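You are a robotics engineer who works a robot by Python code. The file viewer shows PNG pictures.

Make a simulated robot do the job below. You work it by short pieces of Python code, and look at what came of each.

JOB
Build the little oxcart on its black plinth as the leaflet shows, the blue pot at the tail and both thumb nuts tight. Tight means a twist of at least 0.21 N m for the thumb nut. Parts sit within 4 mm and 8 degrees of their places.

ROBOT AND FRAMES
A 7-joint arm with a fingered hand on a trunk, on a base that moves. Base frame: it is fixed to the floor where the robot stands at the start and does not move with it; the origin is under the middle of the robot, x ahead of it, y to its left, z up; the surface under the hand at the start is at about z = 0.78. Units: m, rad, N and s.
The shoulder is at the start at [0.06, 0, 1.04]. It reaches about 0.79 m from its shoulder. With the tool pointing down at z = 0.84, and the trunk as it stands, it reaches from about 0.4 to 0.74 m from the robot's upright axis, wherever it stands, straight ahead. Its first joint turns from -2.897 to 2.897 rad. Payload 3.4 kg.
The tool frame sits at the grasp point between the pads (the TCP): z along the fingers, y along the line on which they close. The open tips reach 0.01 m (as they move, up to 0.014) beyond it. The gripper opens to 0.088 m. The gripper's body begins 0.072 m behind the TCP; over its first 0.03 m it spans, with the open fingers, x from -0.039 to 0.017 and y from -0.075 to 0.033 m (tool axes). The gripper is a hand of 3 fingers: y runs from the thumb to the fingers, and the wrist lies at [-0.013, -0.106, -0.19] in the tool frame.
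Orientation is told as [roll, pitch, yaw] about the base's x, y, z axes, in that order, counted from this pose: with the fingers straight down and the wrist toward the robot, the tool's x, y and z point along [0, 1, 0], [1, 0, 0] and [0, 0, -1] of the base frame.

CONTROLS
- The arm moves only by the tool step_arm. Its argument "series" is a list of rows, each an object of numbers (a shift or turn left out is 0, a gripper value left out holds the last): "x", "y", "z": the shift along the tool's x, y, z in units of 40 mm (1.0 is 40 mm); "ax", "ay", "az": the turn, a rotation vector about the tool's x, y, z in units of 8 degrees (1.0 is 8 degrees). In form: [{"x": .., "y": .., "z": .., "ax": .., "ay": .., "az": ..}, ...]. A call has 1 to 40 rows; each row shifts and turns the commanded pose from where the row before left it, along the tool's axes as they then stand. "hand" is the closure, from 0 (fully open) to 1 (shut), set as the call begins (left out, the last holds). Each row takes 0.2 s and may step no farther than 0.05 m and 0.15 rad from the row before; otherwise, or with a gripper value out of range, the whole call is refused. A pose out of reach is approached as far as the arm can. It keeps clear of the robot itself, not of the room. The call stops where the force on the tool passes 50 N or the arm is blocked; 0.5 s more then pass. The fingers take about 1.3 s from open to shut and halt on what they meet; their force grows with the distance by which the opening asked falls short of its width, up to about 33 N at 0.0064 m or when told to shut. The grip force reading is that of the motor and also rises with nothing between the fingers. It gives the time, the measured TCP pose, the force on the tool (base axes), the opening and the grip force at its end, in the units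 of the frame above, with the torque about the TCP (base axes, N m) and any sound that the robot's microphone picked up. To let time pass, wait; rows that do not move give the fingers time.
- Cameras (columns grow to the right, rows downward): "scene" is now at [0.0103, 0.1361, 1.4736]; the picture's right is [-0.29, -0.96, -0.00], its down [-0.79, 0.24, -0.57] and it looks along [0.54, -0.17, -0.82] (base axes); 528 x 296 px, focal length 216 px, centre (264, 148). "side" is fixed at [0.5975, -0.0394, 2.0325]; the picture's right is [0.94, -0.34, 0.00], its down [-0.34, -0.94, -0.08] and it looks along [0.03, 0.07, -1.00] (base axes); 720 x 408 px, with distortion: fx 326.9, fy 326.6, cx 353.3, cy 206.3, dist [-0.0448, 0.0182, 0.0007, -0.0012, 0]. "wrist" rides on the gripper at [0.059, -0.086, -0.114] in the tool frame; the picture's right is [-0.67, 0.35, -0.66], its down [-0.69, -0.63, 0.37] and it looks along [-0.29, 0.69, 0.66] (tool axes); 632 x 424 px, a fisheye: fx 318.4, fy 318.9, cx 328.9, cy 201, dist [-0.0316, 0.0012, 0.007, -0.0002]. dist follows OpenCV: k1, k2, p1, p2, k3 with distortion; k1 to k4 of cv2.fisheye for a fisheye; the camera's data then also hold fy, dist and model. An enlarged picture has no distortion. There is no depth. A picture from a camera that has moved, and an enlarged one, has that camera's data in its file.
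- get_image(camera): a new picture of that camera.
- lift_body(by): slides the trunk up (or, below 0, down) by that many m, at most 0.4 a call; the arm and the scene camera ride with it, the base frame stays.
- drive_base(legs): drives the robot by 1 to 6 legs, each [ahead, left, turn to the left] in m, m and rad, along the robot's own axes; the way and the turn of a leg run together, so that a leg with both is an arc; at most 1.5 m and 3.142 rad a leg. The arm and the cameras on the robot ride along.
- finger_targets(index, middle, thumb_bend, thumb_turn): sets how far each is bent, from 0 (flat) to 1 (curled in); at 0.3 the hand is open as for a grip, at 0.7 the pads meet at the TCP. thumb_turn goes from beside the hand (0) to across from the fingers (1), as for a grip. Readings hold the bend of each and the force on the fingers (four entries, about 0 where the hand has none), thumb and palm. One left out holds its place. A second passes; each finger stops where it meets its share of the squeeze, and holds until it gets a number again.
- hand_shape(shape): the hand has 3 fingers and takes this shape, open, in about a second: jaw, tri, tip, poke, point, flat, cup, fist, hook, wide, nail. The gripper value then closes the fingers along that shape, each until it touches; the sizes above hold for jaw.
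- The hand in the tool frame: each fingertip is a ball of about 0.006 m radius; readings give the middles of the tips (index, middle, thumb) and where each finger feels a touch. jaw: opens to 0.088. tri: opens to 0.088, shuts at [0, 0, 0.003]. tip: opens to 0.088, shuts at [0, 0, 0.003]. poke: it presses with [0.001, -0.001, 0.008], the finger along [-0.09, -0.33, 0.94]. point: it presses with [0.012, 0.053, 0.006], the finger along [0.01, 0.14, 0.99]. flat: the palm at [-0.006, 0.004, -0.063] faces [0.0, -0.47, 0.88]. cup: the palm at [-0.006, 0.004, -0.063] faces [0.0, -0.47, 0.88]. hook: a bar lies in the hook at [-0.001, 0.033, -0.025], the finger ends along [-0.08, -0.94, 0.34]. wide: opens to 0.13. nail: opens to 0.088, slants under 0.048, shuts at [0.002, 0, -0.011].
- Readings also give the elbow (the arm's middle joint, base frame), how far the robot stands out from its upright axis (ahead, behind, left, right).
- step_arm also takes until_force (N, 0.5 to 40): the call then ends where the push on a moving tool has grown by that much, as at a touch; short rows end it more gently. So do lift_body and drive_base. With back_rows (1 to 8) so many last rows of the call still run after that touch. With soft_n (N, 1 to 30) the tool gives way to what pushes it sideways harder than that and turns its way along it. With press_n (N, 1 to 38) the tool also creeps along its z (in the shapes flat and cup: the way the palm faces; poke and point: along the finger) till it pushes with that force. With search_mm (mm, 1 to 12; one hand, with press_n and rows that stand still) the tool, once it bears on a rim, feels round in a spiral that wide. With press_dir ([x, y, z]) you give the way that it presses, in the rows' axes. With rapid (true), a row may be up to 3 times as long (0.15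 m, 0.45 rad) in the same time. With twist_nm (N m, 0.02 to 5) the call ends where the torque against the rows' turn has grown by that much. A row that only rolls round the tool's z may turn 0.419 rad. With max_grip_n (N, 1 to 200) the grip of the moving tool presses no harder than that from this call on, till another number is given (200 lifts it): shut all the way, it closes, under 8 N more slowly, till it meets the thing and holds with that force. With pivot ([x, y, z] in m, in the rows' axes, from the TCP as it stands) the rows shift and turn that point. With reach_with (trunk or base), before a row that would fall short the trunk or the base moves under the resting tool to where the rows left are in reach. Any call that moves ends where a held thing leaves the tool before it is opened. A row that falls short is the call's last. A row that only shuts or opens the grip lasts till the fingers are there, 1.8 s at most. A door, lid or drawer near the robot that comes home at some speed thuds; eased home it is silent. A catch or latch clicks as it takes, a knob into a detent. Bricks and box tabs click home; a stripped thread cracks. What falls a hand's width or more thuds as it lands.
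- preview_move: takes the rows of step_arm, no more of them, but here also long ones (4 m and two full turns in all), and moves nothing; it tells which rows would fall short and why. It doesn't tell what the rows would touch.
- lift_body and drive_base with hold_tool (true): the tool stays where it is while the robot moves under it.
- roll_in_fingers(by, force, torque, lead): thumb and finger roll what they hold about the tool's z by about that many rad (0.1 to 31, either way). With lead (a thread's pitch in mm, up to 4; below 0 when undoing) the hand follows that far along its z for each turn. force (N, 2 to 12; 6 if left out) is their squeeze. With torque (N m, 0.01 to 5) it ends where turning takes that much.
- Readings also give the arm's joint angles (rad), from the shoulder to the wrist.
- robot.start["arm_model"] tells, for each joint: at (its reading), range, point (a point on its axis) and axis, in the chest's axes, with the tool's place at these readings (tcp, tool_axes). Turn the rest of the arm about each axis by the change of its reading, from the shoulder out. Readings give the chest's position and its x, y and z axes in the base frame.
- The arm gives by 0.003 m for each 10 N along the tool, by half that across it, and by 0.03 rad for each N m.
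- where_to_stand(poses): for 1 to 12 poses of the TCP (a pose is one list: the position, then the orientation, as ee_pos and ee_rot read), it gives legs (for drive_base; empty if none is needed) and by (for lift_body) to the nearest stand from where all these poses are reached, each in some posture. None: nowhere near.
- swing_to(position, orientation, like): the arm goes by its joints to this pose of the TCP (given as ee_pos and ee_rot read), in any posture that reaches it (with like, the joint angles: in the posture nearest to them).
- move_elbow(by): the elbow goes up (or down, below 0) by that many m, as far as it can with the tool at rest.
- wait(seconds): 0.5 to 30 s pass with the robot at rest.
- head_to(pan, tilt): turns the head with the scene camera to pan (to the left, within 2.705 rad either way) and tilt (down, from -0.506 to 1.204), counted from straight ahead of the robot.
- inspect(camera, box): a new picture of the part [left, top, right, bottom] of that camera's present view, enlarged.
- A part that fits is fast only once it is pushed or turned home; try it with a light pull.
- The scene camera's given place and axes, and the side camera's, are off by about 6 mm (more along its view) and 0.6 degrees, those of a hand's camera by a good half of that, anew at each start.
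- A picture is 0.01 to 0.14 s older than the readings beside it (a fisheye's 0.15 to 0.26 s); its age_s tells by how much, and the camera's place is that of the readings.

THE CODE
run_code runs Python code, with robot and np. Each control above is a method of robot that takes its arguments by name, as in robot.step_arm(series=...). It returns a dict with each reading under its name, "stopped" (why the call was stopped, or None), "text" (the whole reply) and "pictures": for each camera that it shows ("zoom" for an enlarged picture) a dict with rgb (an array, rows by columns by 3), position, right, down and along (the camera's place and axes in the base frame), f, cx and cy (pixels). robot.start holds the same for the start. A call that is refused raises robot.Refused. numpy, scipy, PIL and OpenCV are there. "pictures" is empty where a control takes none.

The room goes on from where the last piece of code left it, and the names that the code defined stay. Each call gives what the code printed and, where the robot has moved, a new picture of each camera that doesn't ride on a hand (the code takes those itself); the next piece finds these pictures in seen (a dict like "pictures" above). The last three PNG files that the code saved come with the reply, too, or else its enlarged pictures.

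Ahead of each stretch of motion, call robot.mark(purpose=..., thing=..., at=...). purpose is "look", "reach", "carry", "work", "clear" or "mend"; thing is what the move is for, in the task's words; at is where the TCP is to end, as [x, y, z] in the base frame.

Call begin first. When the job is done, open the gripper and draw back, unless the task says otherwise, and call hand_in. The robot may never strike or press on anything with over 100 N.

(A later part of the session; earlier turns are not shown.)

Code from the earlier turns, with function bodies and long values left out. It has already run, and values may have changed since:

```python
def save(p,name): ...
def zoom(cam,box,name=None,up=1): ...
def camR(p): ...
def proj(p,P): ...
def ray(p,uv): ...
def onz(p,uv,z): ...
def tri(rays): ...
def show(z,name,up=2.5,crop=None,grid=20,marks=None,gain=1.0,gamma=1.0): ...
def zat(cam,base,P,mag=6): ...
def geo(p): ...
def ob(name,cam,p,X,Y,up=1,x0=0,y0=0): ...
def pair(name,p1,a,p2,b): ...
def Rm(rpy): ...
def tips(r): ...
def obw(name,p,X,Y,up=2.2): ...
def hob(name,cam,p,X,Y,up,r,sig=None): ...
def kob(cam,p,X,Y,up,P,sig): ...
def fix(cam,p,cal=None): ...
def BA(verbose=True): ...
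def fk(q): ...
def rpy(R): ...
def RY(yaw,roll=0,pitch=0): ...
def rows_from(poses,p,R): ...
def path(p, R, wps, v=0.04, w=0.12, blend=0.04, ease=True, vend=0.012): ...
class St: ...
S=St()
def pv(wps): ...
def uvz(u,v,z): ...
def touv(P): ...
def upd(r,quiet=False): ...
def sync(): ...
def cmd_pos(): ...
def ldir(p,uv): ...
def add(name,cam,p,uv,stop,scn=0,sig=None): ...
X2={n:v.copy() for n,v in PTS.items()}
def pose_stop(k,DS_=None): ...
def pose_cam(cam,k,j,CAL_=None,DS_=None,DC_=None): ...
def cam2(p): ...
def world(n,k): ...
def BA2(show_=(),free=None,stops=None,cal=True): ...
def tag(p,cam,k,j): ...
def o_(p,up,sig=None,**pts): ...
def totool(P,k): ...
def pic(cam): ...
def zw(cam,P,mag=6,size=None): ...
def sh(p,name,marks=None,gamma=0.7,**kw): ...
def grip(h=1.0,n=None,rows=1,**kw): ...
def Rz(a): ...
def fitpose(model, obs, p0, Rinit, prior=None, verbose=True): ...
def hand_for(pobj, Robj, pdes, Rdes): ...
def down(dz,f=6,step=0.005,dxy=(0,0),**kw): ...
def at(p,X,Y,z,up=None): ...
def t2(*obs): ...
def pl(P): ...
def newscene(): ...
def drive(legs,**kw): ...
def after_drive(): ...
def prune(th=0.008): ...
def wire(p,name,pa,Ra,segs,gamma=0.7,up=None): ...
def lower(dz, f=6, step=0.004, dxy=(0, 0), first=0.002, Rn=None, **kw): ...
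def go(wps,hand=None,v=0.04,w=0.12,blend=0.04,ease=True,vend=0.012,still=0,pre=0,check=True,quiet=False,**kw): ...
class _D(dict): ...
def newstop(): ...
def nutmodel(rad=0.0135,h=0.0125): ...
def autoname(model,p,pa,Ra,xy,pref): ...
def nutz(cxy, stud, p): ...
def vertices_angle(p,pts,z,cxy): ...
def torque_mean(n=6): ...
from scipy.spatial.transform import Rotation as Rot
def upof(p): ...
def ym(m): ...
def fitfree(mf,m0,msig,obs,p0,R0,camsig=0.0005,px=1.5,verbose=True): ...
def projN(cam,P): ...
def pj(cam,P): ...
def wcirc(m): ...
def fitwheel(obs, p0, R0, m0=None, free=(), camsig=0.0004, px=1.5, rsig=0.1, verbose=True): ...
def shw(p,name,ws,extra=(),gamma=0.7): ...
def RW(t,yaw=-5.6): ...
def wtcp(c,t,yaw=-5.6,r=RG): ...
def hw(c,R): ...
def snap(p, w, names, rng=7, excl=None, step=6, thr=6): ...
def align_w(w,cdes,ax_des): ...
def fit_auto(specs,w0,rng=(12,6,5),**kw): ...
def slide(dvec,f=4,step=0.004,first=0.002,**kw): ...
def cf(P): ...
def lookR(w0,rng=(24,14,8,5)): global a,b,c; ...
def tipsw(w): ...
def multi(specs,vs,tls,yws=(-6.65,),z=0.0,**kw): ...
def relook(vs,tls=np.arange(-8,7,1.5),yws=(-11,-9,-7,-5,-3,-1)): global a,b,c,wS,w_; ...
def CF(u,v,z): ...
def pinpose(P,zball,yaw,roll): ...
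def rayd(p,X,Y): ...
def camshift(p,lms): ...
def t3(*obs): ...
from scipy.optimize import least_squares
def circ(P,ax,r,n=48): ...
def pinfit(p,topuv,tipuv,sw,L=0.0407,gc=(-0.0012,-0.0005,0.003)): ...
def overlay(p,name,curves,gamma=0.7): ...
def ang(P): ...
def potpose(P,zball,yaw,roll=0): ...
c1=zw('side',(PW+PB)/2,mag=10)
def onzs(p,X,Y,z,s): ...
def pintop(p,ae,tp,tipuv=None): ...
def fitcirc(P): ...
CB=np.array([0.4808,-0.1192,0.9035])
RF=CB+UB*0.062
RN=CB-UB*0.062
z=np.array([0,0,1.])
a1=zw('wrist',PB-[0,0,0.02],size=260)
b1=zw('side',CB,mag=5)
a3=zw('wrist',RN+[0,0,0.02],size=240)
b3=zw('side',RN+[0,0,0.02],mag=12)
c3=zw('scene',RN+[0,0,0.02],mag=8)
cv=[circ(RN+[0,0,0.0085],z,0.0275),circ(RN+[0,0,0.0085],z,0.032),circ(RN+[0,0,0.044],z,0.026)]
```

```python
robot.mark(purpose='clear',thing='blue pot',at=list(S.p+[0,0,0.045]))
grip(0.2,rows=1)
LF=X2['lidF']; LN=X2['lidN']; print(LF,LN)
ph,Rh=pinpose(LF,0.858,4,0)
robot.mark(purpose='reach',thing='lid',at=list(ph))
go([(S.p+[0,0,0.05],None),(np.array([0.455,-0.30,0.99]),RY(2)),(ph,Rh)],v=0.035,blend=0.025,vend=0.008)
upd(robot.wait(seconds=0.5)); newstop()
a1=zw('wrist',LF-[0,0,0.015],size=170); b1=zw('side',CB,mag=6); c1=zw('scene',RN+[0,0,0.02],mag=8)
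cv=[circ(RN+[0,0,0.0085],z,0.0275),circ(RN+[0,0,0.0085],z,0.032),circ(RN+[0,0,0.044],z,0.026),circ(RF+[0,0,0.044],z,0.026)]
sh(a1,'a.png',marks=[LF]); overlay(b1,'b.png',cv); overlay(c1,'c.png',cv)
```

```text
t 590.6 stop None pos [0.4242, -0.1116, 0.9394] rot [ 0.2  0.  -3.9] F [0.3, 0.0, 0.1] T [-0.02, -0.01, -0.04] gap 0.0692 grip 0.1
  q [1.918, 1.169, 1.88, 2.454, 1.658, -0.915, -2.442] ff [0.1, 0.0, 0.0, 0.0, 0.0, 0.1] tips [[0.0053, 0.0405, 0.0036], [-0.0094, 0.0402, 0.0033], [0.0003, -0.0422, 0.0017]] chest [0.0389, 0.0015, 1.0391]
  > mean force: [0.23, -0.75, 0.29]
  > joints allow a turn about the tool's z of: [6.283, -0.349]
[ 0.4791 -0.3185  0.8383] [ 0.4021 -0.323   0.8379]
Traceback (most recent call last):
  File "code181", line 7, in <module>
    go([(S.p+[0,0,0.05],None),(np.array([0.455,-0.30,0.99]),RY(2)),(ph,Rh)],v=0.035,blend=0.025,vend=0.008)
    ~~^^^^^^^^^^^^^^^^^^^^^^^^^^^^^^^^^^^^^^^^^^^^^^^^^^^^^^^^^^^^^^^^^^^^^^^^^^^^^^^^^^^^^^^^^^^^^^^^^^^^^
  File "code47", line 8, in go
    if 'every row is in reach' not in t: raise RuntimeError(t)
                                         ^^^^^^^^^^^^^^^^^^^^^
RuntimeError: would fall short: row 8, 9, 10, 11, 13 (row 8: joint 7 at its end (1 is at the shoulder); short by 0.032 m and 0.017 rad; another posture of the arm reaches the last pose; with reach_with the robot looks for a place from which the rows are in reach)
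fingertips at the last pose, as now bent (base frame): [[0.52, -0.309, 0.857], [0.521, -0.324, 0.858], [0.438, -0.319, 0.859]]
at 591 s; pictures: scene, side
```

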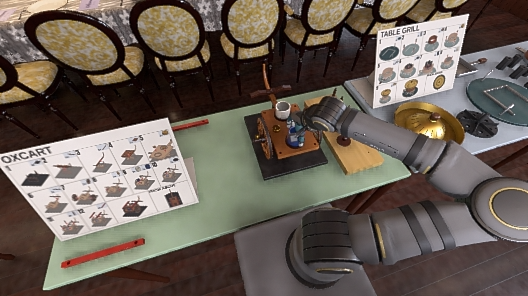

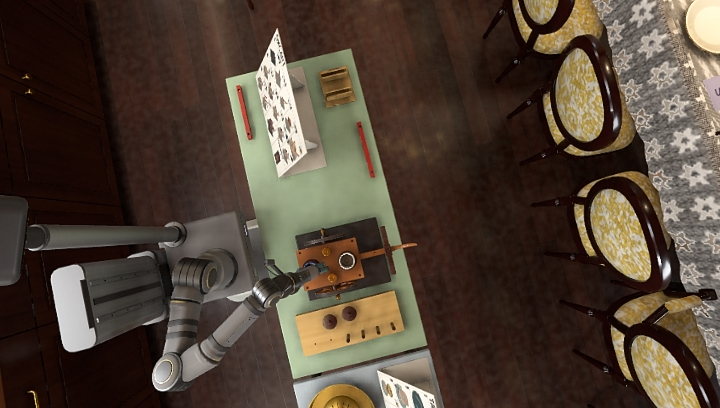

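```python
print(robot.start['arm_model'])
def tryp(wps,v=0.035,blend=0.025,vend=0.008,w=0.12):
    ps=path(S.p,S.R,[(np.array(a,float),b) for a,b in wps],v,w,blend,True,vend)
    print(len(ps),robot.preview_move(series=rows_from(ps,S.p,S.R))['text'].split('\n')[0][:200])
for yv,ye in [(-10,0),(-20,0),(-30,0),(-20,4),(-10,-6),(-20,-6)]:
    ph,Rh=pinpose(LF,0.858,ye,0); pg,_=pinpose(LF,0.829,ye,0)
    print(yv,ye,end=' '); tryp([(S.p+[0,0,0.05],None),(np.array([0.455,-0.30,0.99]),RY(yv)),(ph,Rh),(pg,Rh)])
```

```text
{'at': [-0.20577, -0.46618, -1.15593, 1.77552, 0.11205, 1.1863, -1.01316], 'range': [[-2.86234, 2.86234], [-1.46608, 2.05949], [-2.56563, 2.56563], [0.03491, 2.56563], [-2.86234, 2.86234], [-2.00713, 2.00713], [-3.00197, 3.00197]], 'point': [[0.0608, -0.0001, -0.1532], [0.061, -0.0001, 0.0003], [0.0267, -0.0073, 0.0701], [-0.0349, -0.0522, 0.2392], [0.0156, -0.1392, 0.2699], [0.146, -0.3053, 0.2689], [0.1881, -0.3053, 0.2129]], 'axis': [[-0.0009, 0.0001, -1.0], [-0.2043, 0.9789, 0.0003], [-0.4391, -0.0919, 0.8937], [0.7184, 0.5615, 0.4107], [0.6176, -0.7865, -0.0049], [0.6781, 0.5292, 0.51], [0.6011, 0.0001, -0.7992]], 'slides': [False, False, False, False, False, False, False], 'tcp': [0.2517, -0.2926, 0.079], 'tool_axes': [[-0.0001, 1.0, 0.0], [1.0, 0.0001, -0.0009], [-0.0009, 0.0, -1.0]]}
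-10 0 15 would fall short: row 10, 11, 12, 13 (row 10: joint 7 at its end (1 is at the shoulder); short by 0.016 m and 0.017 rad; another posture of the arm reaches the last pose; with reach_with the robot loo
-20 0 15 would fall short: row 12, 13, 14 (row 12: joint 7 at its end (1 is at the shoulder); short by 0.033 m and 0.087 rad; another posture of the arm reaches the last pose; with reach_with the robot looks f
-30 0 15 would fall short: row 12, 13, 14 (row 12: joint 7 at its end (1 is at the shoulder); short by 0.006 m and 0.035 rad; another posture of the arm reaches the last pose; with reach_with the robot looks f
-20 4 15 would fall short: row 11, 12, 13, 14 (row 11: joint 7 at its end (1 is at the shoulder); short by 0.011 m and 0.052 rad; another posture of the arm reaches the last pose; with reach_with the robot loo
-10 -6 15 would fall short: row 11, 12, 13 (row 11: joint 7 at its end (1 is at the shoulder); short by 0.017 m and 0.017 rad; another posture of the arm reaches the last pose; with reach_with the robot looks f
-20 -6 15 would fall short: row 13 (row 13: joint 7 at its end (1 is at the shoulder); short by 0.012 m and 0.035 rad; another posture of the arm reaches the last pose; with reach_with the robot looks for a pla
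at 591 s; pictures: scene, side
```

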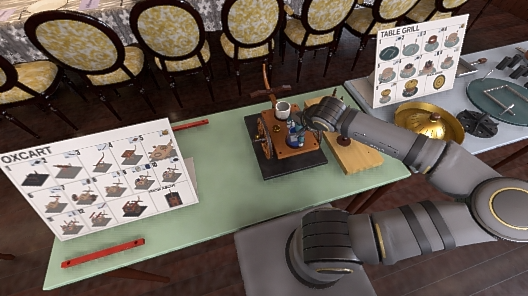

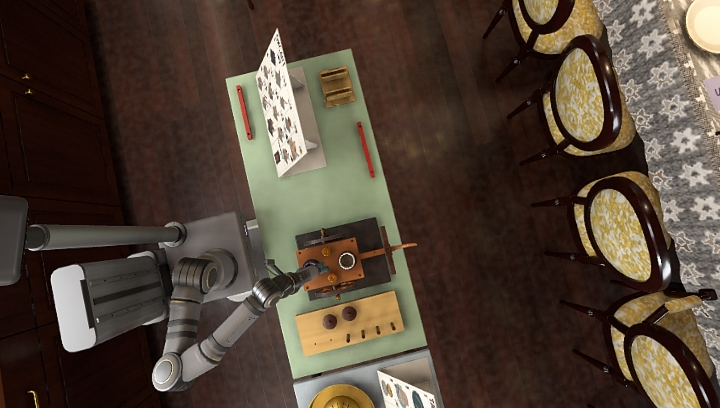

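```python
print([k for k in S.r.keys()])
AM=robot.start['arm_model']
def chestT():
    r=S.r; ks=[k for k in r if k.startswith('chest')]; 
    return ks,[r[k] for k in ks]
print(chestT()); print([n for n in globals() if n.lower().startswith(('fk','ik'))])
```

```text
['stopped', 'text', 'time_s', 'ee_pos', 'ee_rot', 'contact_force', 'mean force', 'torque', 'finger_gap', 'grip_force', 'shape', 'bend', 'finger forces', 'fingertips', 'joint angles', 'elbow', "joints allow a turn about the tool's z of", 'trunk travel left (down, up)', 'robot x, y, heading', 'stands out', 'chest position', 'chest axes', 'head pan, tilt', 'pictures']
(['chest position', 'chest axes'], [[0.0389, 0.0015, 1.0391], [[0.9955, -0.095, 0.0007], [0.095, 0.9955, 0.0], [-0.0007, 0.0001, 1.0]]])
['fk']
at 591 s; pictures: none, as the robot has not moved
```

```python
AT=np.array(AM['at']); AX=np.array(AM['axis']); AX/=np.linalg.norm(AX,axis=1)[:,None]; PT=np.array(AM['point']); RG=np.array(AM['range'])
def FK(q,ret=False):
    C=np.array(S.r['chest axes']).T; c0=np.array(S.r['chest position'])
    R=np.eye(3); t=np.zeros(3); pts=[]
    for i in range(7):
        pts.append(c0+C@(R@PT[i]+t))
        Ri=Rot.from_rotvec(AX[i]*(q[i]-AT[i])).as_matrix(); t=t+R@(PT[i]-Ri@PT[i]); R=R@Ri
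    p=c0+C@(R@np.array(AM['tcp'])+t); Rt=C@R@np.array(AM['tool_axes']).T
    return (p,Rt,np.array(pts)) if ret else (p,Rt)
q0=np.array(S.r['joint angles']); p_,R_,pts=FK(q0,True); print(p_,S.r['ee_pos'],np.degrees(Rot.from_matrix(R_@S.R.T).magnitude()),pts[3],S.r['elbow'])
def IK(p,R,qn,wq=0.003):
    def f(q):
        a,B=FK(q); return np.r_[(a-p)*10,Rot.from_matrix(B@R.T).as_rotvec(),wq*(q-qn)]
    s=least_squares(f,np.clip(qn,RG[:,0]+1e-3,RG[:,1]-1e-3),bounds=(RG[:,0],RG[:,1])); return s.x,np.linalg.norm(s.fun[:6])
qa,e=IK(S.p+[0,0,0.06],S.R,q0); print(qa.round(2),e)
qpin=np.array([1.255,0.311,0.639,2.04,0.67,0.41,-1.0])
ph,Rh=pinpose(LF,0.95,2,0)
for qn in [qpin,qa,np.array([1.6,0.6,0.8,2.0,0.7,0.3,-1.6]),np.array([1.9,0.8,0.9,2.0,0.5,0.2,-1.6])]:
    qb,e=IK(ph,Rh,qn); print('qb',qb.round(2),round(e,4))
    for s in np.linspace(0,1,6):
        a,B,pts=FK(qa+(qb-qa)*s,True); print('   ',a.round(3),np.degrees(Rot.from_matrix(B@RY(0).T).as_euler('xyz')).round(0),'elbow',pts[3].round(2))
```

```text
[ 0.424  -0.1113  0.9379] [0.4242, -0.1116, 0.9394] 0.2391842467696556 [ 0.0281 -0.2314  1.1508] [0.0276, -0.2328, 1.1515]
[ 1.91  1.18  2.07  2.35  1.84 -1.06 -2.53] 3.836830131724415e-06
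qb [ 1.21  0.48  0.54  1.64  0.4   0.69 -1.16] 0.0
    [ 0.424 -0.112  0.998] [-0. -0. -4.] elbow [ 0.03 -0.23  1.15]
    [ 0.508 -0.152  0.975] [  4. -10. -13.] elbow [ 0.07 -0.23  1.18]
    [ 0.56  -0.195  0.956] [  6. -19. -14.] elbow [ 0.1  -0.21  1.2 ]
    [ 0.574 -0.232  0.943] [  5. -22.  -8.] elbow [ 0.13 -0.19  1.22]
    [ 0.548 -0.269  0.937] [  2. -15.  -0.] elbow [ 0.15 -0.17  1.24]
    [ 0.48  -0.317  0.952] [-0. -0.  2.] elbow [ 0.16 -0.14  1.26]
qb [ 1.72  1.48  1.81  1.79  1.57 -1.13 -3.  ] 0.1941
    [ 0.424 -0.112  0.998] [-0. -0. -4.] elbow [ 0.03 -0.23  1.15]
    [ 0.444 -0.15   1.007] [-0. -2. -5.] elbow [ 0.03 -0.24  1.14]
    [ 0.46  -0.19   1.007] [-0. -4. -5.] elbow [ 0.04 -0.25  1.12]
    [ 0.471 -0.232  0.998] [-1. -4. -6.] elbow [ 0.05 -0.25  1.11]
    [ 0.478 -0.273  0.979] [-2. -3. -7.] elbow [ 0.06 -0.26  1.09]
    [ 0.48  -0.312  0.952] [-3. -1. -8.] elbow [ 0.07 -0.26  1.07]
qb [ 1.25  0.49  0.6   1.64  0.36  0.69 -1.13] 0.0
    [ 0.424 -0.112  0.998] [-0. -0. -4.] elbow [ 0.03 -0.23  1.15]
    [ 0.509 -0.154  0.979] [  4. -11. -13.] elbow [ 0.07 -0.23  1.18]
    [ 0.561 -0.197  0.964] [  6. -20. -14.] elbow [ 0.1  -0.21  1.2 ]
    [ 0.576 -0.233  0.951] [  5. -23.  -8.] elbow [ 0.12 -0.2   1.22]
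    [ 0.549 -0.268  0.943] [  2. -16.   0.] elbow [ 0.14 -0.17  1.24]
    [ 0.48  -0.317  0.952] [-0. -0.  2.] elbow [ 0.15 -0.15  1.26]
qb [ 1.36  0.54  0.75  1.64  0.22  0.67 -1.04] 0.0
    [ 0.424 -0.112  0.998] [-0. -0. -4.] elbow [ 0.03 -0.23  1.15]
    [ 0.51  -0.161  0.992] [  4. -13. -14.] elbow [ 0.06 -0.23  1.18]
    [ 0.564 -0.204  0.988] [  6. -24. -15.] elbow [ 0.09 -0.22  1.2 ]
    [ 0.58  -0.235  0.978] [  5. -27.  -8.] elbow [ 0.11 -0.2   1.21]
    [ 0.553 -0.266  0.959] [  2. -18.   1.] elbow [ 0.13 -0.18  1.23]
    [ 0.48  -0.317  0.952] [-0. -0.  2.] elbow [ 0.14 -0.16  1.25]
at 591 s; pictures: none, as the robot has not moved
```

```python
robot.mark(purpose='clear',thing='blue pot',at=list(S.p+[0,0,0.07]))
go([(S.p+[0.002,-0.002,0.07],None)],v=0.03,vend=0.02)
qa=np.array(S.r['joint angles'])
pu,Ru=pinpose(LF,0.99,2,0)
qb,e=IK(pu,Ru,np.array([1.5,0.6,0.75,1.7,0.4,0.6,-1.2])); print(qb.round(2),e)
P=[FK(qa+(qb-qa)*s) for s in np.linspace(0,1,11)]
zm=min(a[2] for a,B in P); zc=min((a+B@[0.063,-0.096,-0.124])[2] for a,B in P); print(zm,zc)
assert zm>0.98
ph,Rh=pinpose(LF,0.858,2,0)
robot.mark(purpose='reach',thing='lid',at=list(ph))
upd(robot.swing_to(position=list(map(float,pu)),orientation=[0.,0.,float(np.radians(2))],like=list(map(float,qb)))); after_drive()
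go([(ph,Rh)],hand=0.62,v=0.035,vend=0.008)
upd(robot.wait(seconds=0.5)); newstop()
a1=zw('wrist',LF-[0,0,0.015],size=170); b1=zw('side',CB,mag=6); c1=zw('scene',RN+[0,0,0.02],mag=8)
cv=[circ(RN+[0,0,0.0085],z,0.0275),circ(RN+[0,0,0.0085],z,0.032),circ(RN+[0,0,0.044],z,0.026),circ(RF+[0,0,0.044],z,0.026)]
sh(a1,'a.png',marks=[LF]); overlay(b1,'b.png',cv); overlay(c1,'c.png',cv)
```

```text
t 591.7 stop None pos [0.4256, -0.1132, 1.0085] rot [ 0.2  0.  -3.9] F [-0.2, 0.0, -0.1] T [0.03, -0.01, 0.03] gap 0.0689 grip 0.1
  q [1.902, 1.166, 2.087, 2.32, 1.869, -1.084, -2.546] ff [0.1, 0.0, 0.1, 0.0, 0.0, 0.1] tips [[0.0053, 0.0405, 0.0036], [-0.0094, 0.0402, 0.0033], [0.0003, -0.0422, 0.0017]] chest [0.0389, 0.0015, 1.0391]
  > joints allow a turn about the tool's z of: [6.109, -0.349]
[ 1.34  0.47  0.72  1.58  0.26  0.78 -1.02] 8.041443593923446e-06
0.9869199202790384 1.06858426387053
t 594.4 stop None pos [0.4787, -0.3174, 0.9928] rot [ 0.1 -0.1  2.2] F [1.3, -0.1, 0.0] T [0.0, -0.04, -0.03] gap 0.0689 grip 0.1
  q [1.326, 0.459, 0.7, 1.587, 0.278, 0.775, -1.035] ff [0.1, 0.0, 0.0, 0.1, 0.1, 0.0] tips [[0.0053, 0.0405, 0.0036], [-0.0094, 0.0402, 0.0033], [0.0003, -0.0422, 0.0017]] chest [0.0392, 0.0014, 1.0393]
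cmd [ 0.4801 -0.3169  0.9923] [-9.8207  3.0579 17.707 ]
t 596.2 stop None pos [0.4786, -0.3165, 0.8607] rot [ 0.1 -0.2  2.2] F [-0.4, 0.1, -0.1] T [0.01, 0.0, -0.01] gap 0.0328 grip 0.0
  q [1.304, 0.714, 0.665, 1.714, 0.255, 0.457, -1.194] ff [0.0, 0.1, 0.0, 0.0, 0.1, 0.0] tips [[0.0051, 0.0235, 0.0033], [-0.0089, 0.0229, 0.0027], [-0.0004, -0.0226, 0.0032]] chest [0.0392, 0.0013, 1.0393]
  > joints allow a turn about the tool's z of: [3.142, -1.571]
t 596.7 stop None pos [0.4786, -0.3165, 0.861] rot [ 0.1 -0.2  2.2] F [-0.3, 0.2, 0.1] T [0.0, 0.0, -0.01] gap 0.0327 grip 0.0
  q [1.304, 0.714, 0.665, 1.714, 0.257, 0.456, -1.194] ff [0.1, 0.0, 0.0, 0.0, 0.0, 0.0] tips [[0.0051, 0.0235, 0.0033], [-0.0089, 0.0229, 0.0027], [-0.0004, -0.0226, 0.0032]] chest [0.0392, 0.0013, 1.0393]
  > mean force: [0.05, 0.0, -0.04]
at 597 s; pictures: scene, side, a.png, b.png, c.png
```

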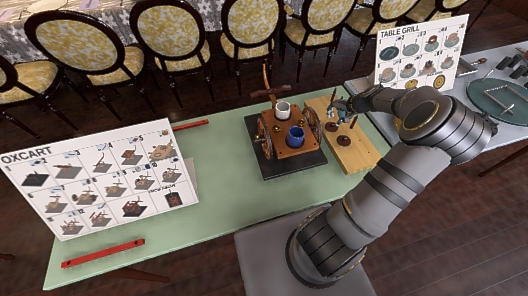

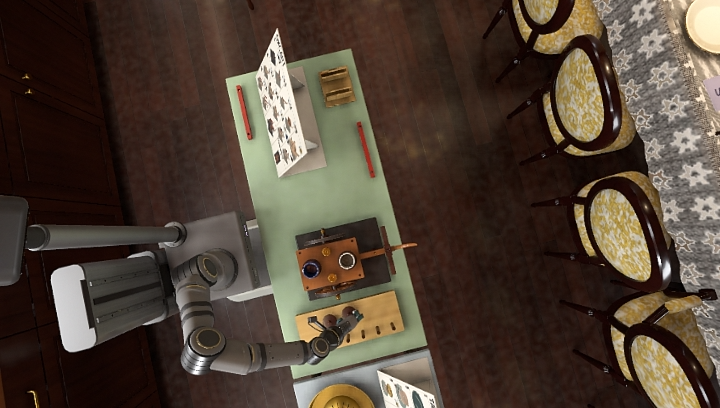

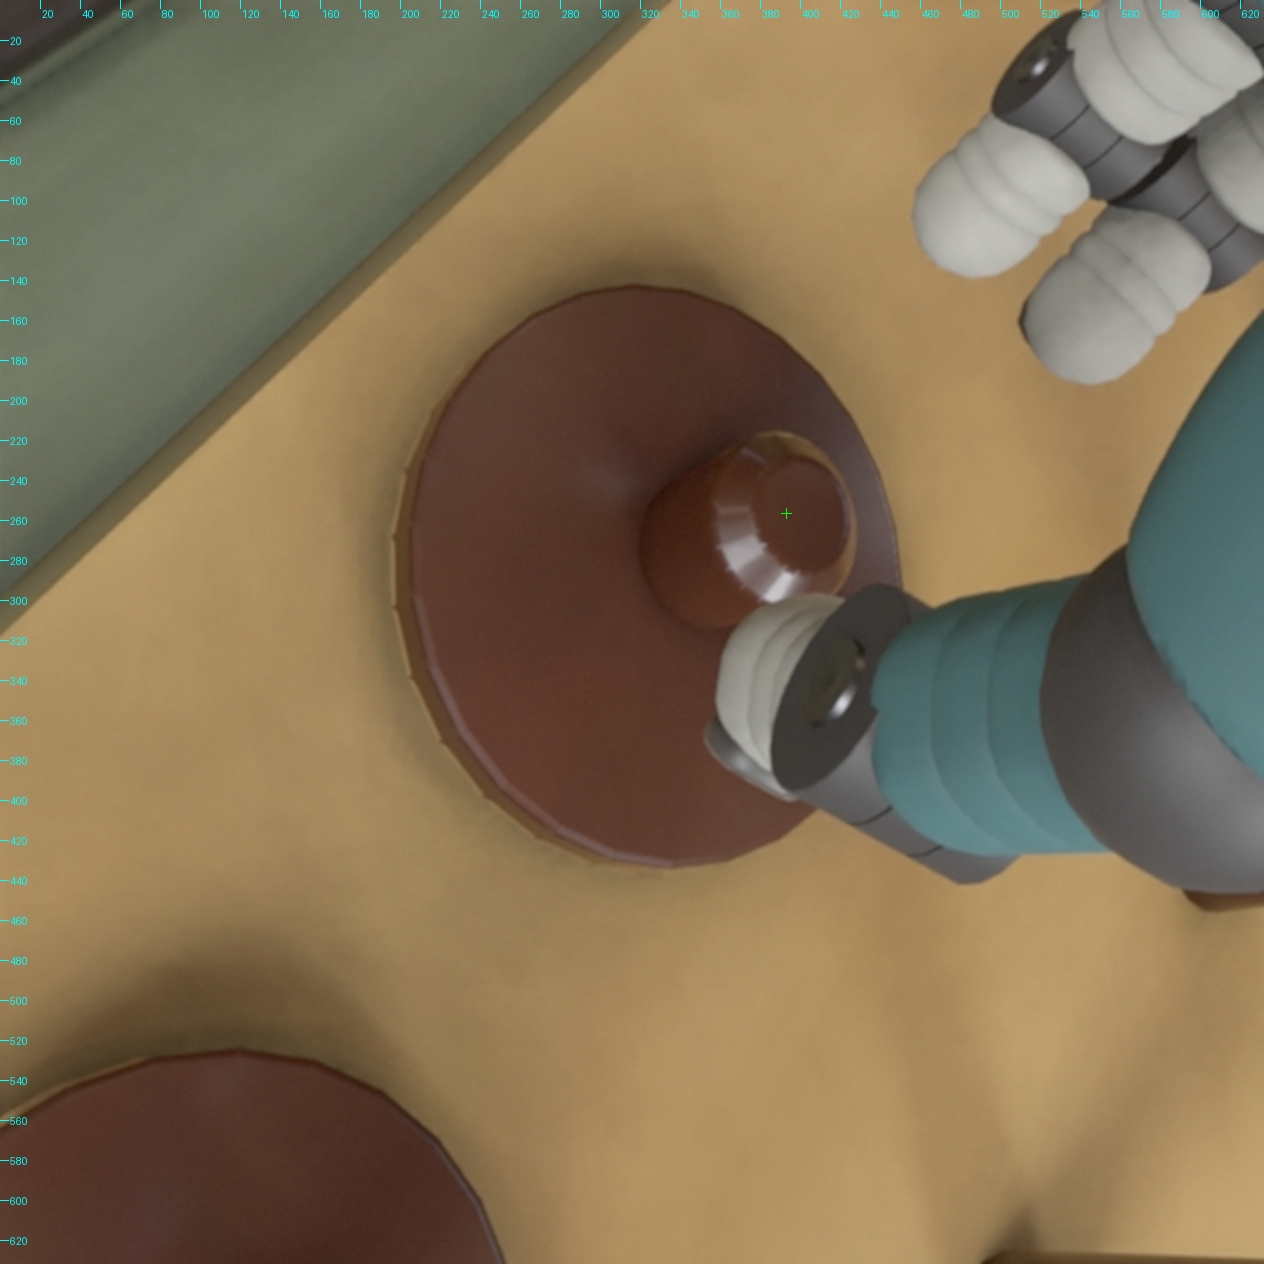

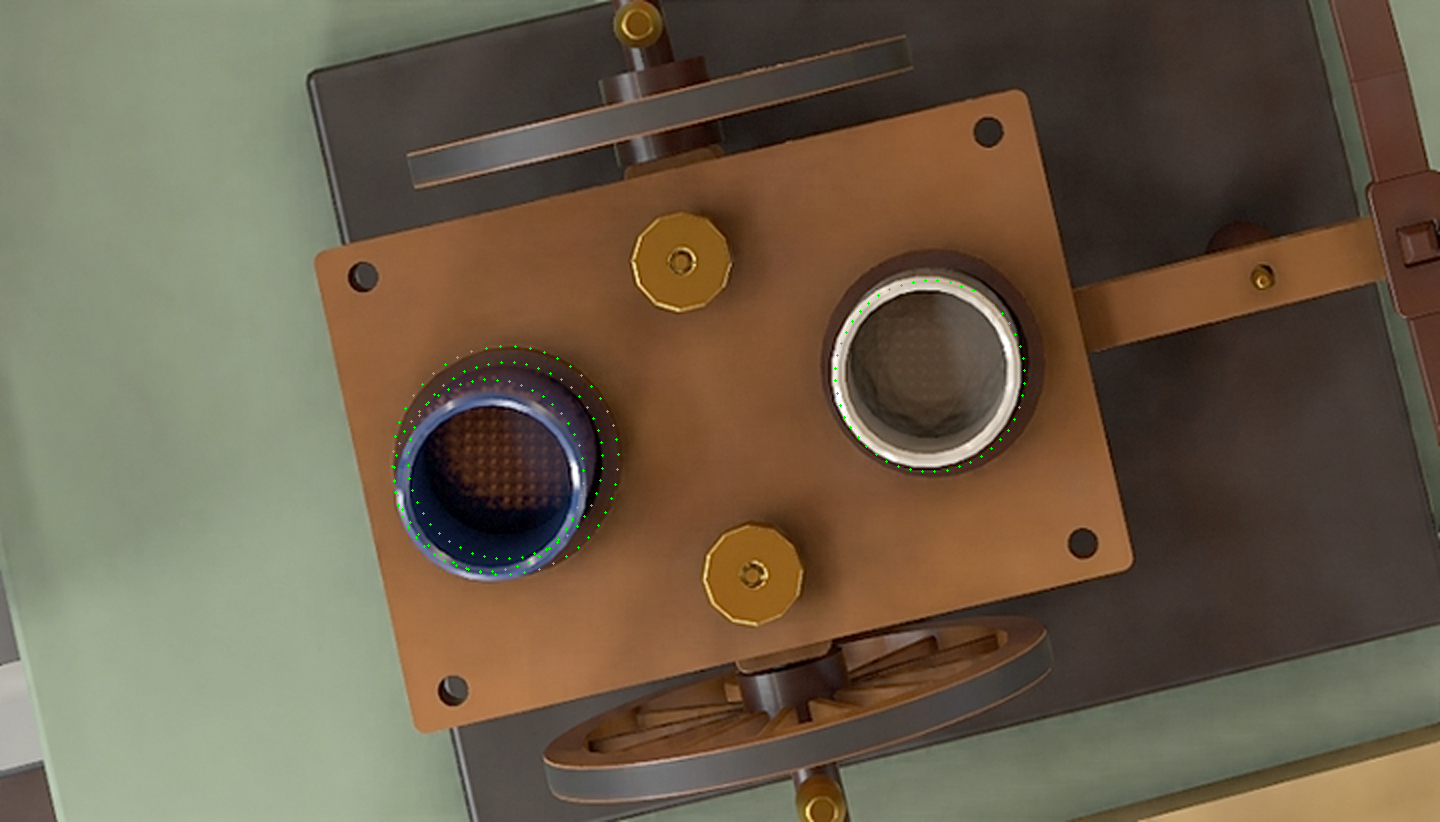

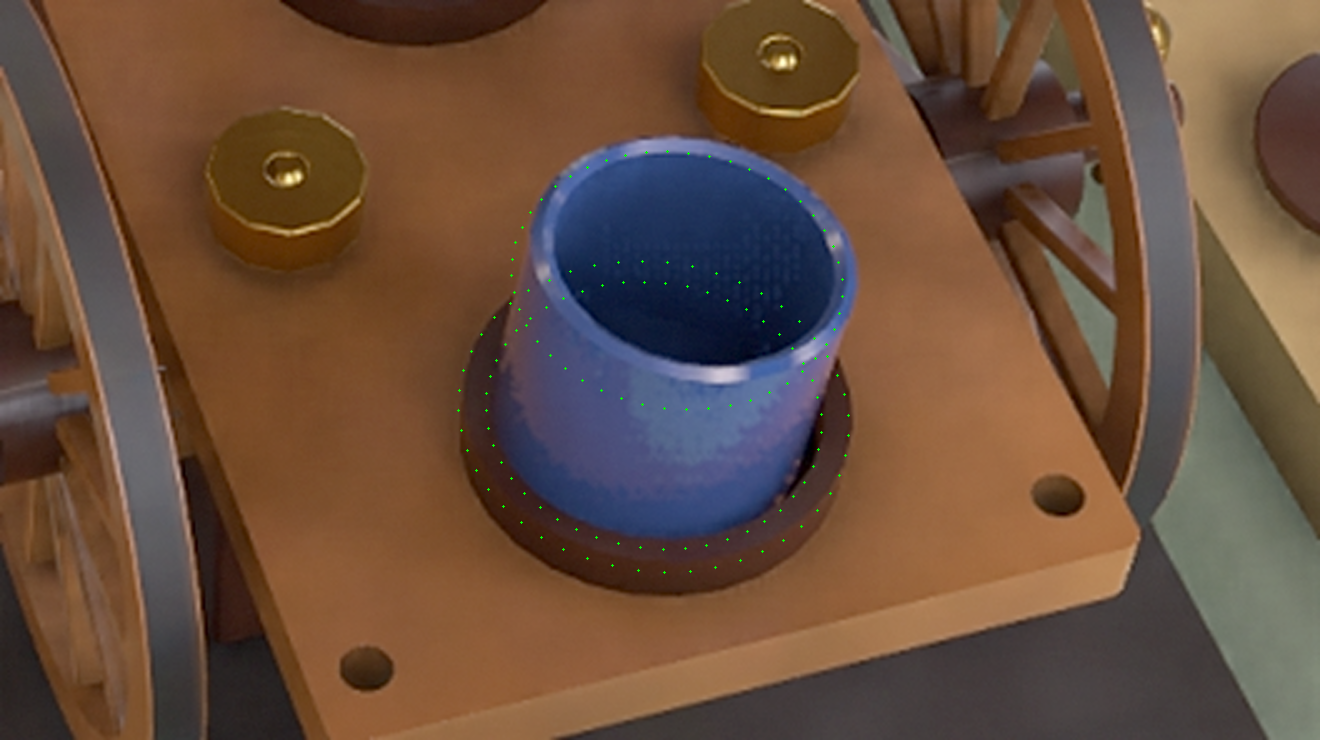

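```python
def fitrim(obs,P0,r=0.026,freer=False):
    # obs: [(pic,[(X,Y)..])]; the rays pass through the circle
    def mk(m):
        ax=np.array([m[3],m[4],1.]); return P0+m[:3],ax/np.linalg.norm(ax)
    def f(m):
        P,ax=mk(m); e=[]
        for p,pts in obs:
            for X,Y in pts:
                o,dv=rayd(p,X,Y); Q=o+dv*((P-o)@ax)/(dv@ax); e.append((np.linalg.norm(Q-P)-r-m[5])*1e3)
        return np.r_[e,m[5]*(1e2 if freer else 1e5)]
    s=least_squares(f,np.zeros(6)); P,ax=mk(s.x); print('off mm',(s.x[:3]*1e3).round(1),'tilt deg',np.degrees(ax[:2]).round(1),'r',round((r+s.x[5])*1e3,2),'rms',np.std(s.fun).round(2)); return P,ax
b2=zw('side',RN+[0,0,0.03],mag=12); c2=zw('scene',RF+[0,0,0.02],mag=8)
sh(b2,'b.png'); overlay(c2,'c.png',[circ(RF+[0,0,0.0085],z,0.0275),circ(RF+[0,0,0.044],z,0.026)])
```

```text
at 597 s; pictures: b.png, c.png
```

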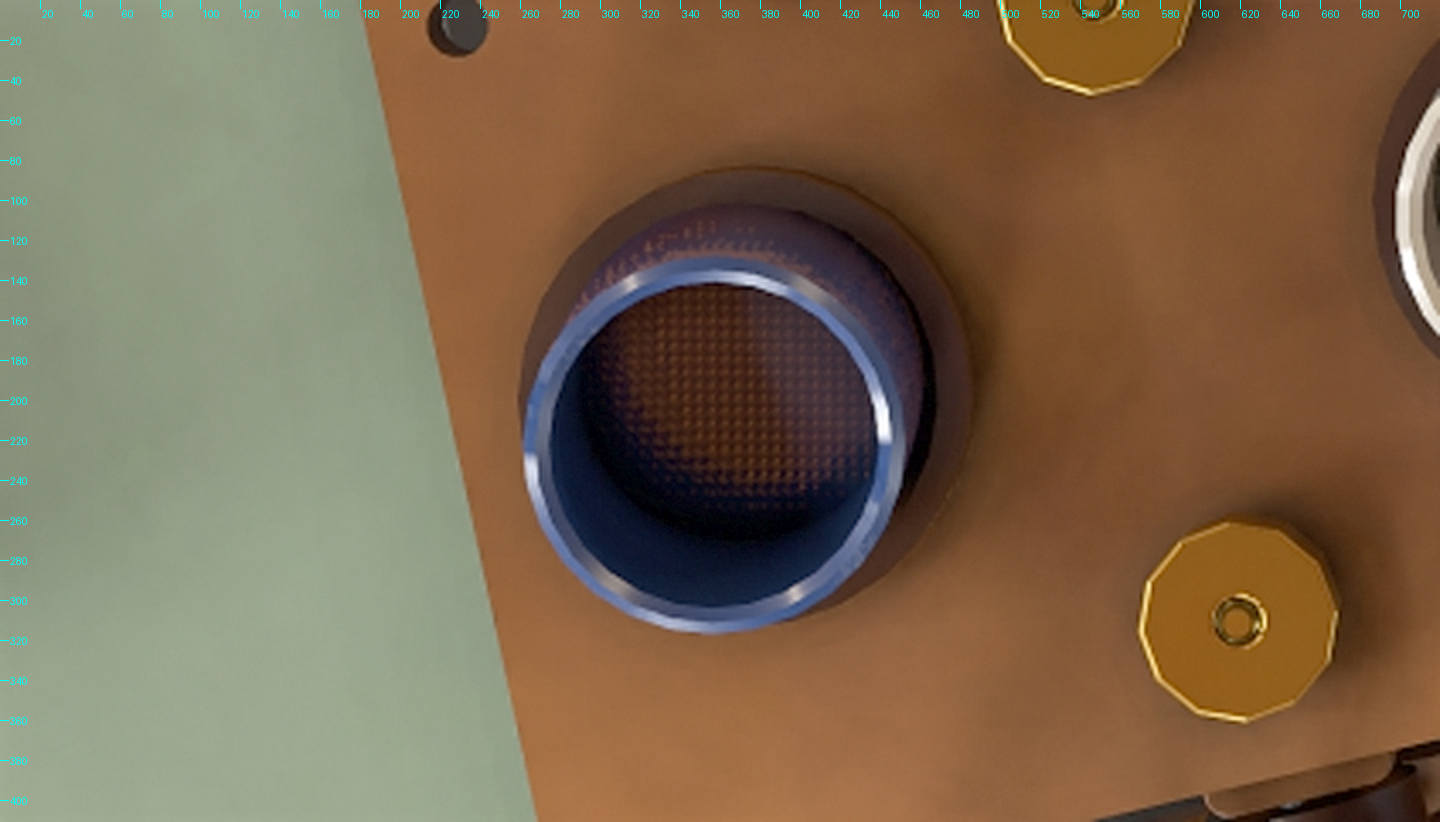

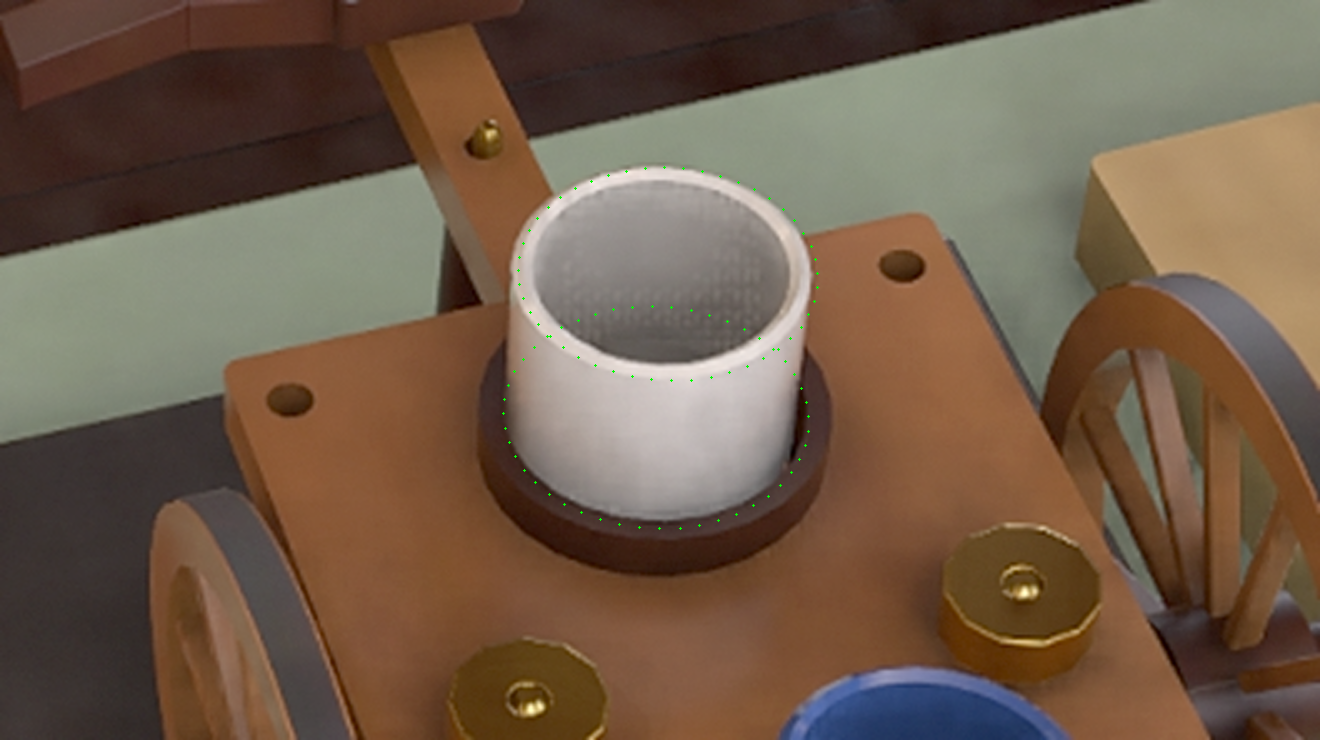

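```python
Pb,axb=fitrim([(b2,[(524,445),(715,256),(906,445),(715,633),(580,312),(850,312),(580,578),(850,578)]),
 (c1,[(529,248),(672,137),(857,275),(725,383),(575,165),(800,180),(585,330),(825,345)])],RN+[0,0,0.0435],freer=True)
Pw,axw=fitrim([(b1,[(830,372),(927,275),(1023,372),(927,468)]),
 (c2,[(511,270),(655,167),(813,272),(668,379),(555,197),(768,199),(558,350),(772,348)])],RF+[0,0,0.0435],freer=True)
print(Pb,Pw)
```

```text
off mm [ 0.4 -3.1  3.8] tilt deg [ 1.1 -6.3] r 25.87 rms 0.26
off mm [-0.4  1.4  1.5] tilt deg [1.2 0.7] r 26.27 rms 0.12
[ 0.4197 -0.1146  0.9508] [ 0.5419 -0.1255  0.9485]
at 597 s; pictures: none, as the robot has not moved
```

```python
dn=-axb[:2]/np.linalg.norm(axb[:2]); Q=Pb+np.r_[dn*0.0243,0.0027]; print(Q)
Rq=RY(0); pq=Q-Rq@np.array([0,-0.025,0.010])
robot.mark(purpose='mend',thing='blue pot',at=list(pq-[0,0,0.005]))
go([(np.array([0.475,-0.30,0.99]),RY(1)),(pq+[0,-0.02,0.035],Rq),(pq+[0,0,0.005],Rq)],v=0.04,blend=0.03,vend=0.008)
upd(robot.wait(seconds=0.5)); newstop()
a2=zw('wrist',Q,size=200); c2=zw('scene',Q,mag=9)
sh(a2,'a.png',marks=[Q]); sh(c2,'c.png',marks=[Q])
```

```text
[ 0.4155 -0.0906  0.9535]
t 600.4 stop None pos [0.4395, -0.0914, 0.9684] rot [ 0.2 -0.1 -0.2] F [0.7, 0.9, -0.2] T [-0.01, 0.03, 0.02] gap 0.0327 grip 0.0
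  q [1.274, -0.36, 0.869, 2.374, 1.035, 0.634, -1.203] ff [0.0, 0.1, 0.1, 0.0, 0.0, 0.0] tips [[0.0051, 0.0235, 0.0033], [-0.0089, 0.0229, 0.0027], [-0.0004, -0.0226, 0.0032]] chest [0.0391, 0.002, 1.0389]
  > joints allow a turn about the tool's z of: [3.84, -3.316]
t 600.9 stop None pos [0.4395, -0.09, 0.9683] rot [ 0.2 -0.1 -0.2] F [0.1, 0.0, 0.6] T [0.0, 0.0, -0.01] gap 0.0327 grip 0.1
  q [1.271, -0.361, 0.867, 2.377, 1.037, 0.634, -1.204] ff [0.0, 0.0, 0.1, 0.1, 0.0, 0.0] tips [[0.0051, 0.0235, 0.0033], [-0.0089, 0.0229, 0.0027], [-0.0004, -0.0226, 0.0032]] chest [0.0388, 0.0008, 1.039]
  > mean force: [0.42, 0.18, -0.04]
at 601 s; pictures: scene, side, a.png, c.png
```

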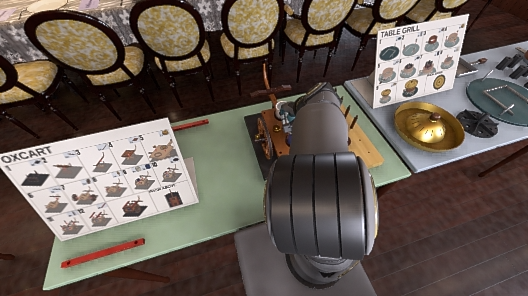

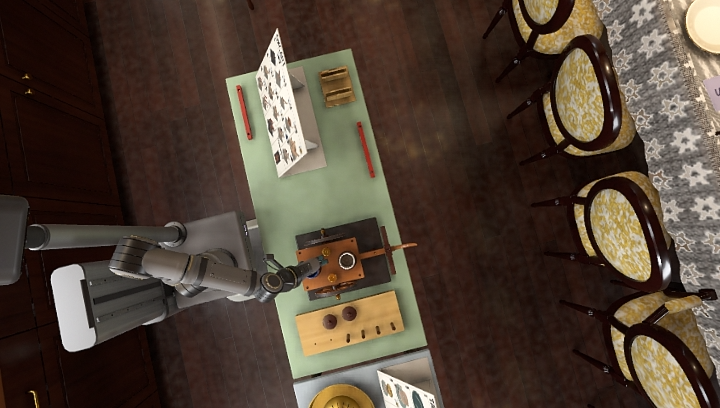

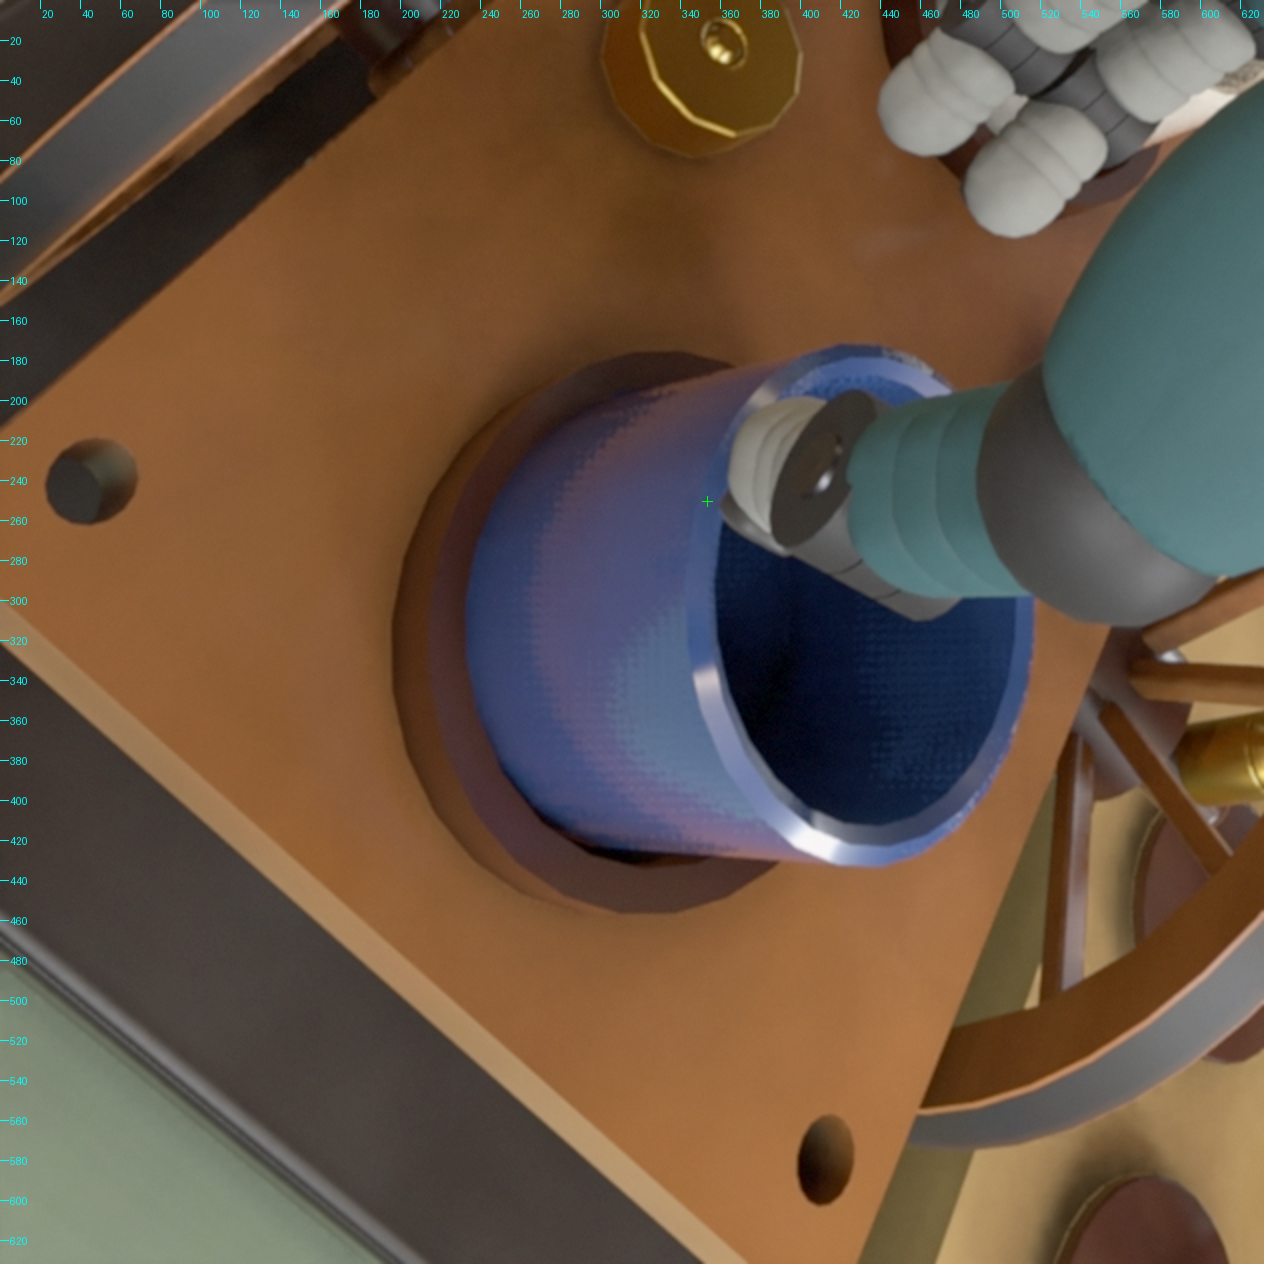

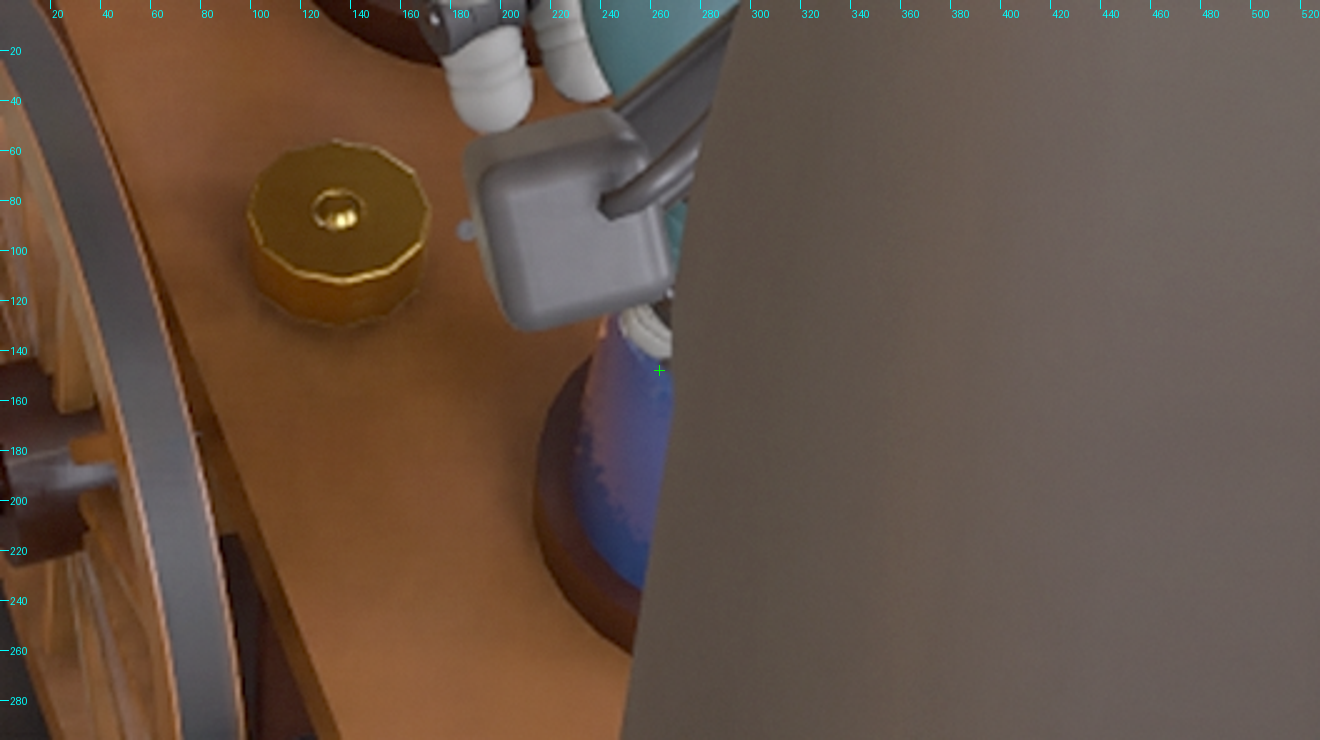

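```python
p0=S.p.copy()
ps=[(p0+np.array(o),S.R) for o in [(0,0.0005,-0.002),(0,0.001,-0.004),(-0.0002,0.002,-0.006),(-0.0004,0.003,-0.008),(-0.0006,0.004,-0.010),(-0.0007,0.0045,-0.0115),(-0.0007,0.0045,-0.013),(-0.0007,0.0045,-0.0145)]]
r=upd(robot.step_arm(series=rows_from(ps,S.p,S.R),until_force=4)); after_drive(); print(S.p-p0)
upd(robot.wait(seconds=0.5)); newstop()
a2=zw('wrist',RN+[0,0,0.03],size=240); b2=zw('side',RN+[0,0,0.03],mag=12)
cv=[circ(RN+[0,0,0.0085],z,0.032),circ(RN+[0,0,0.0445],z,0.026)]
overlay(a2,'a.png',cv); overlay(b2,'b.png',cv)
```

```text
t 602.4 stop stopped in row 5: the force on the tool changed by as much as was asked; the commanded pose now lies on the row's line, as far along as the tool got pos [0.4401, -0.0895, 0.9624] rot [ 0.2  0.1 -0.2] F [0.8, -0.1, 0.7] T [0.0, 0.02, -0.01] gap 0.0336 grip 0.1
  q [1.265, -0.344, 0.876, 2.384, 1.04, 0.607, -1.208] ff [0.0, 0.0, 0.1, 0.0, 1.2, 0.0] tips [[0.0051, 0.0235, 0.0033], [-0.0089, 0.0229, 0.0027], [-0.0004, -0.0226, 0.0032]] chest [0.0387, 0.0007, 1.0389]
  > touch: [-, -, [-0.0001, -0.0258, 0.0103]]
  > joints allow a turn about the tool's z of: [3.84, -3.491]
  > stopped in row 5: the force on the tool changed by as much as was asked; the commanded pose now lies on the row's line, as far along as the tool got
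cmd [ 0.4397 -0.0884  0.9631] [-9.8331  3.08   15.7423]
[-0.0008  0.0022 -0.0054]
t 603.0 stop None pos [0.4401, -0.0895, 0.9624] rot [ 0.2  0.1 -0.2] F [-0.2, -0.5, 1.0] T [0.02, 0.02, 0.03] gap 0.0337 grip 0.1
  q [1.264, -0.344, 0.876, 2.384, 1.042, 0.606, -1.21] ff [0.0, 0.1, 0.0, 0.0, 0.9, 0.1] tips [[0.0051, 0.0235, 0.0033], [-0.0089, 0.0229, 0.0027], [0.0005, -0.0243, 0.0027]] chest [0.0387, 0.0007, 1.039]
  > mean force: [0.0, -0.16, 1.38]
  > touch: [-, -, [0.0002, -0.026, 0.0101]]
at 603 s; pictures: scene, side, a.png, b.png
```

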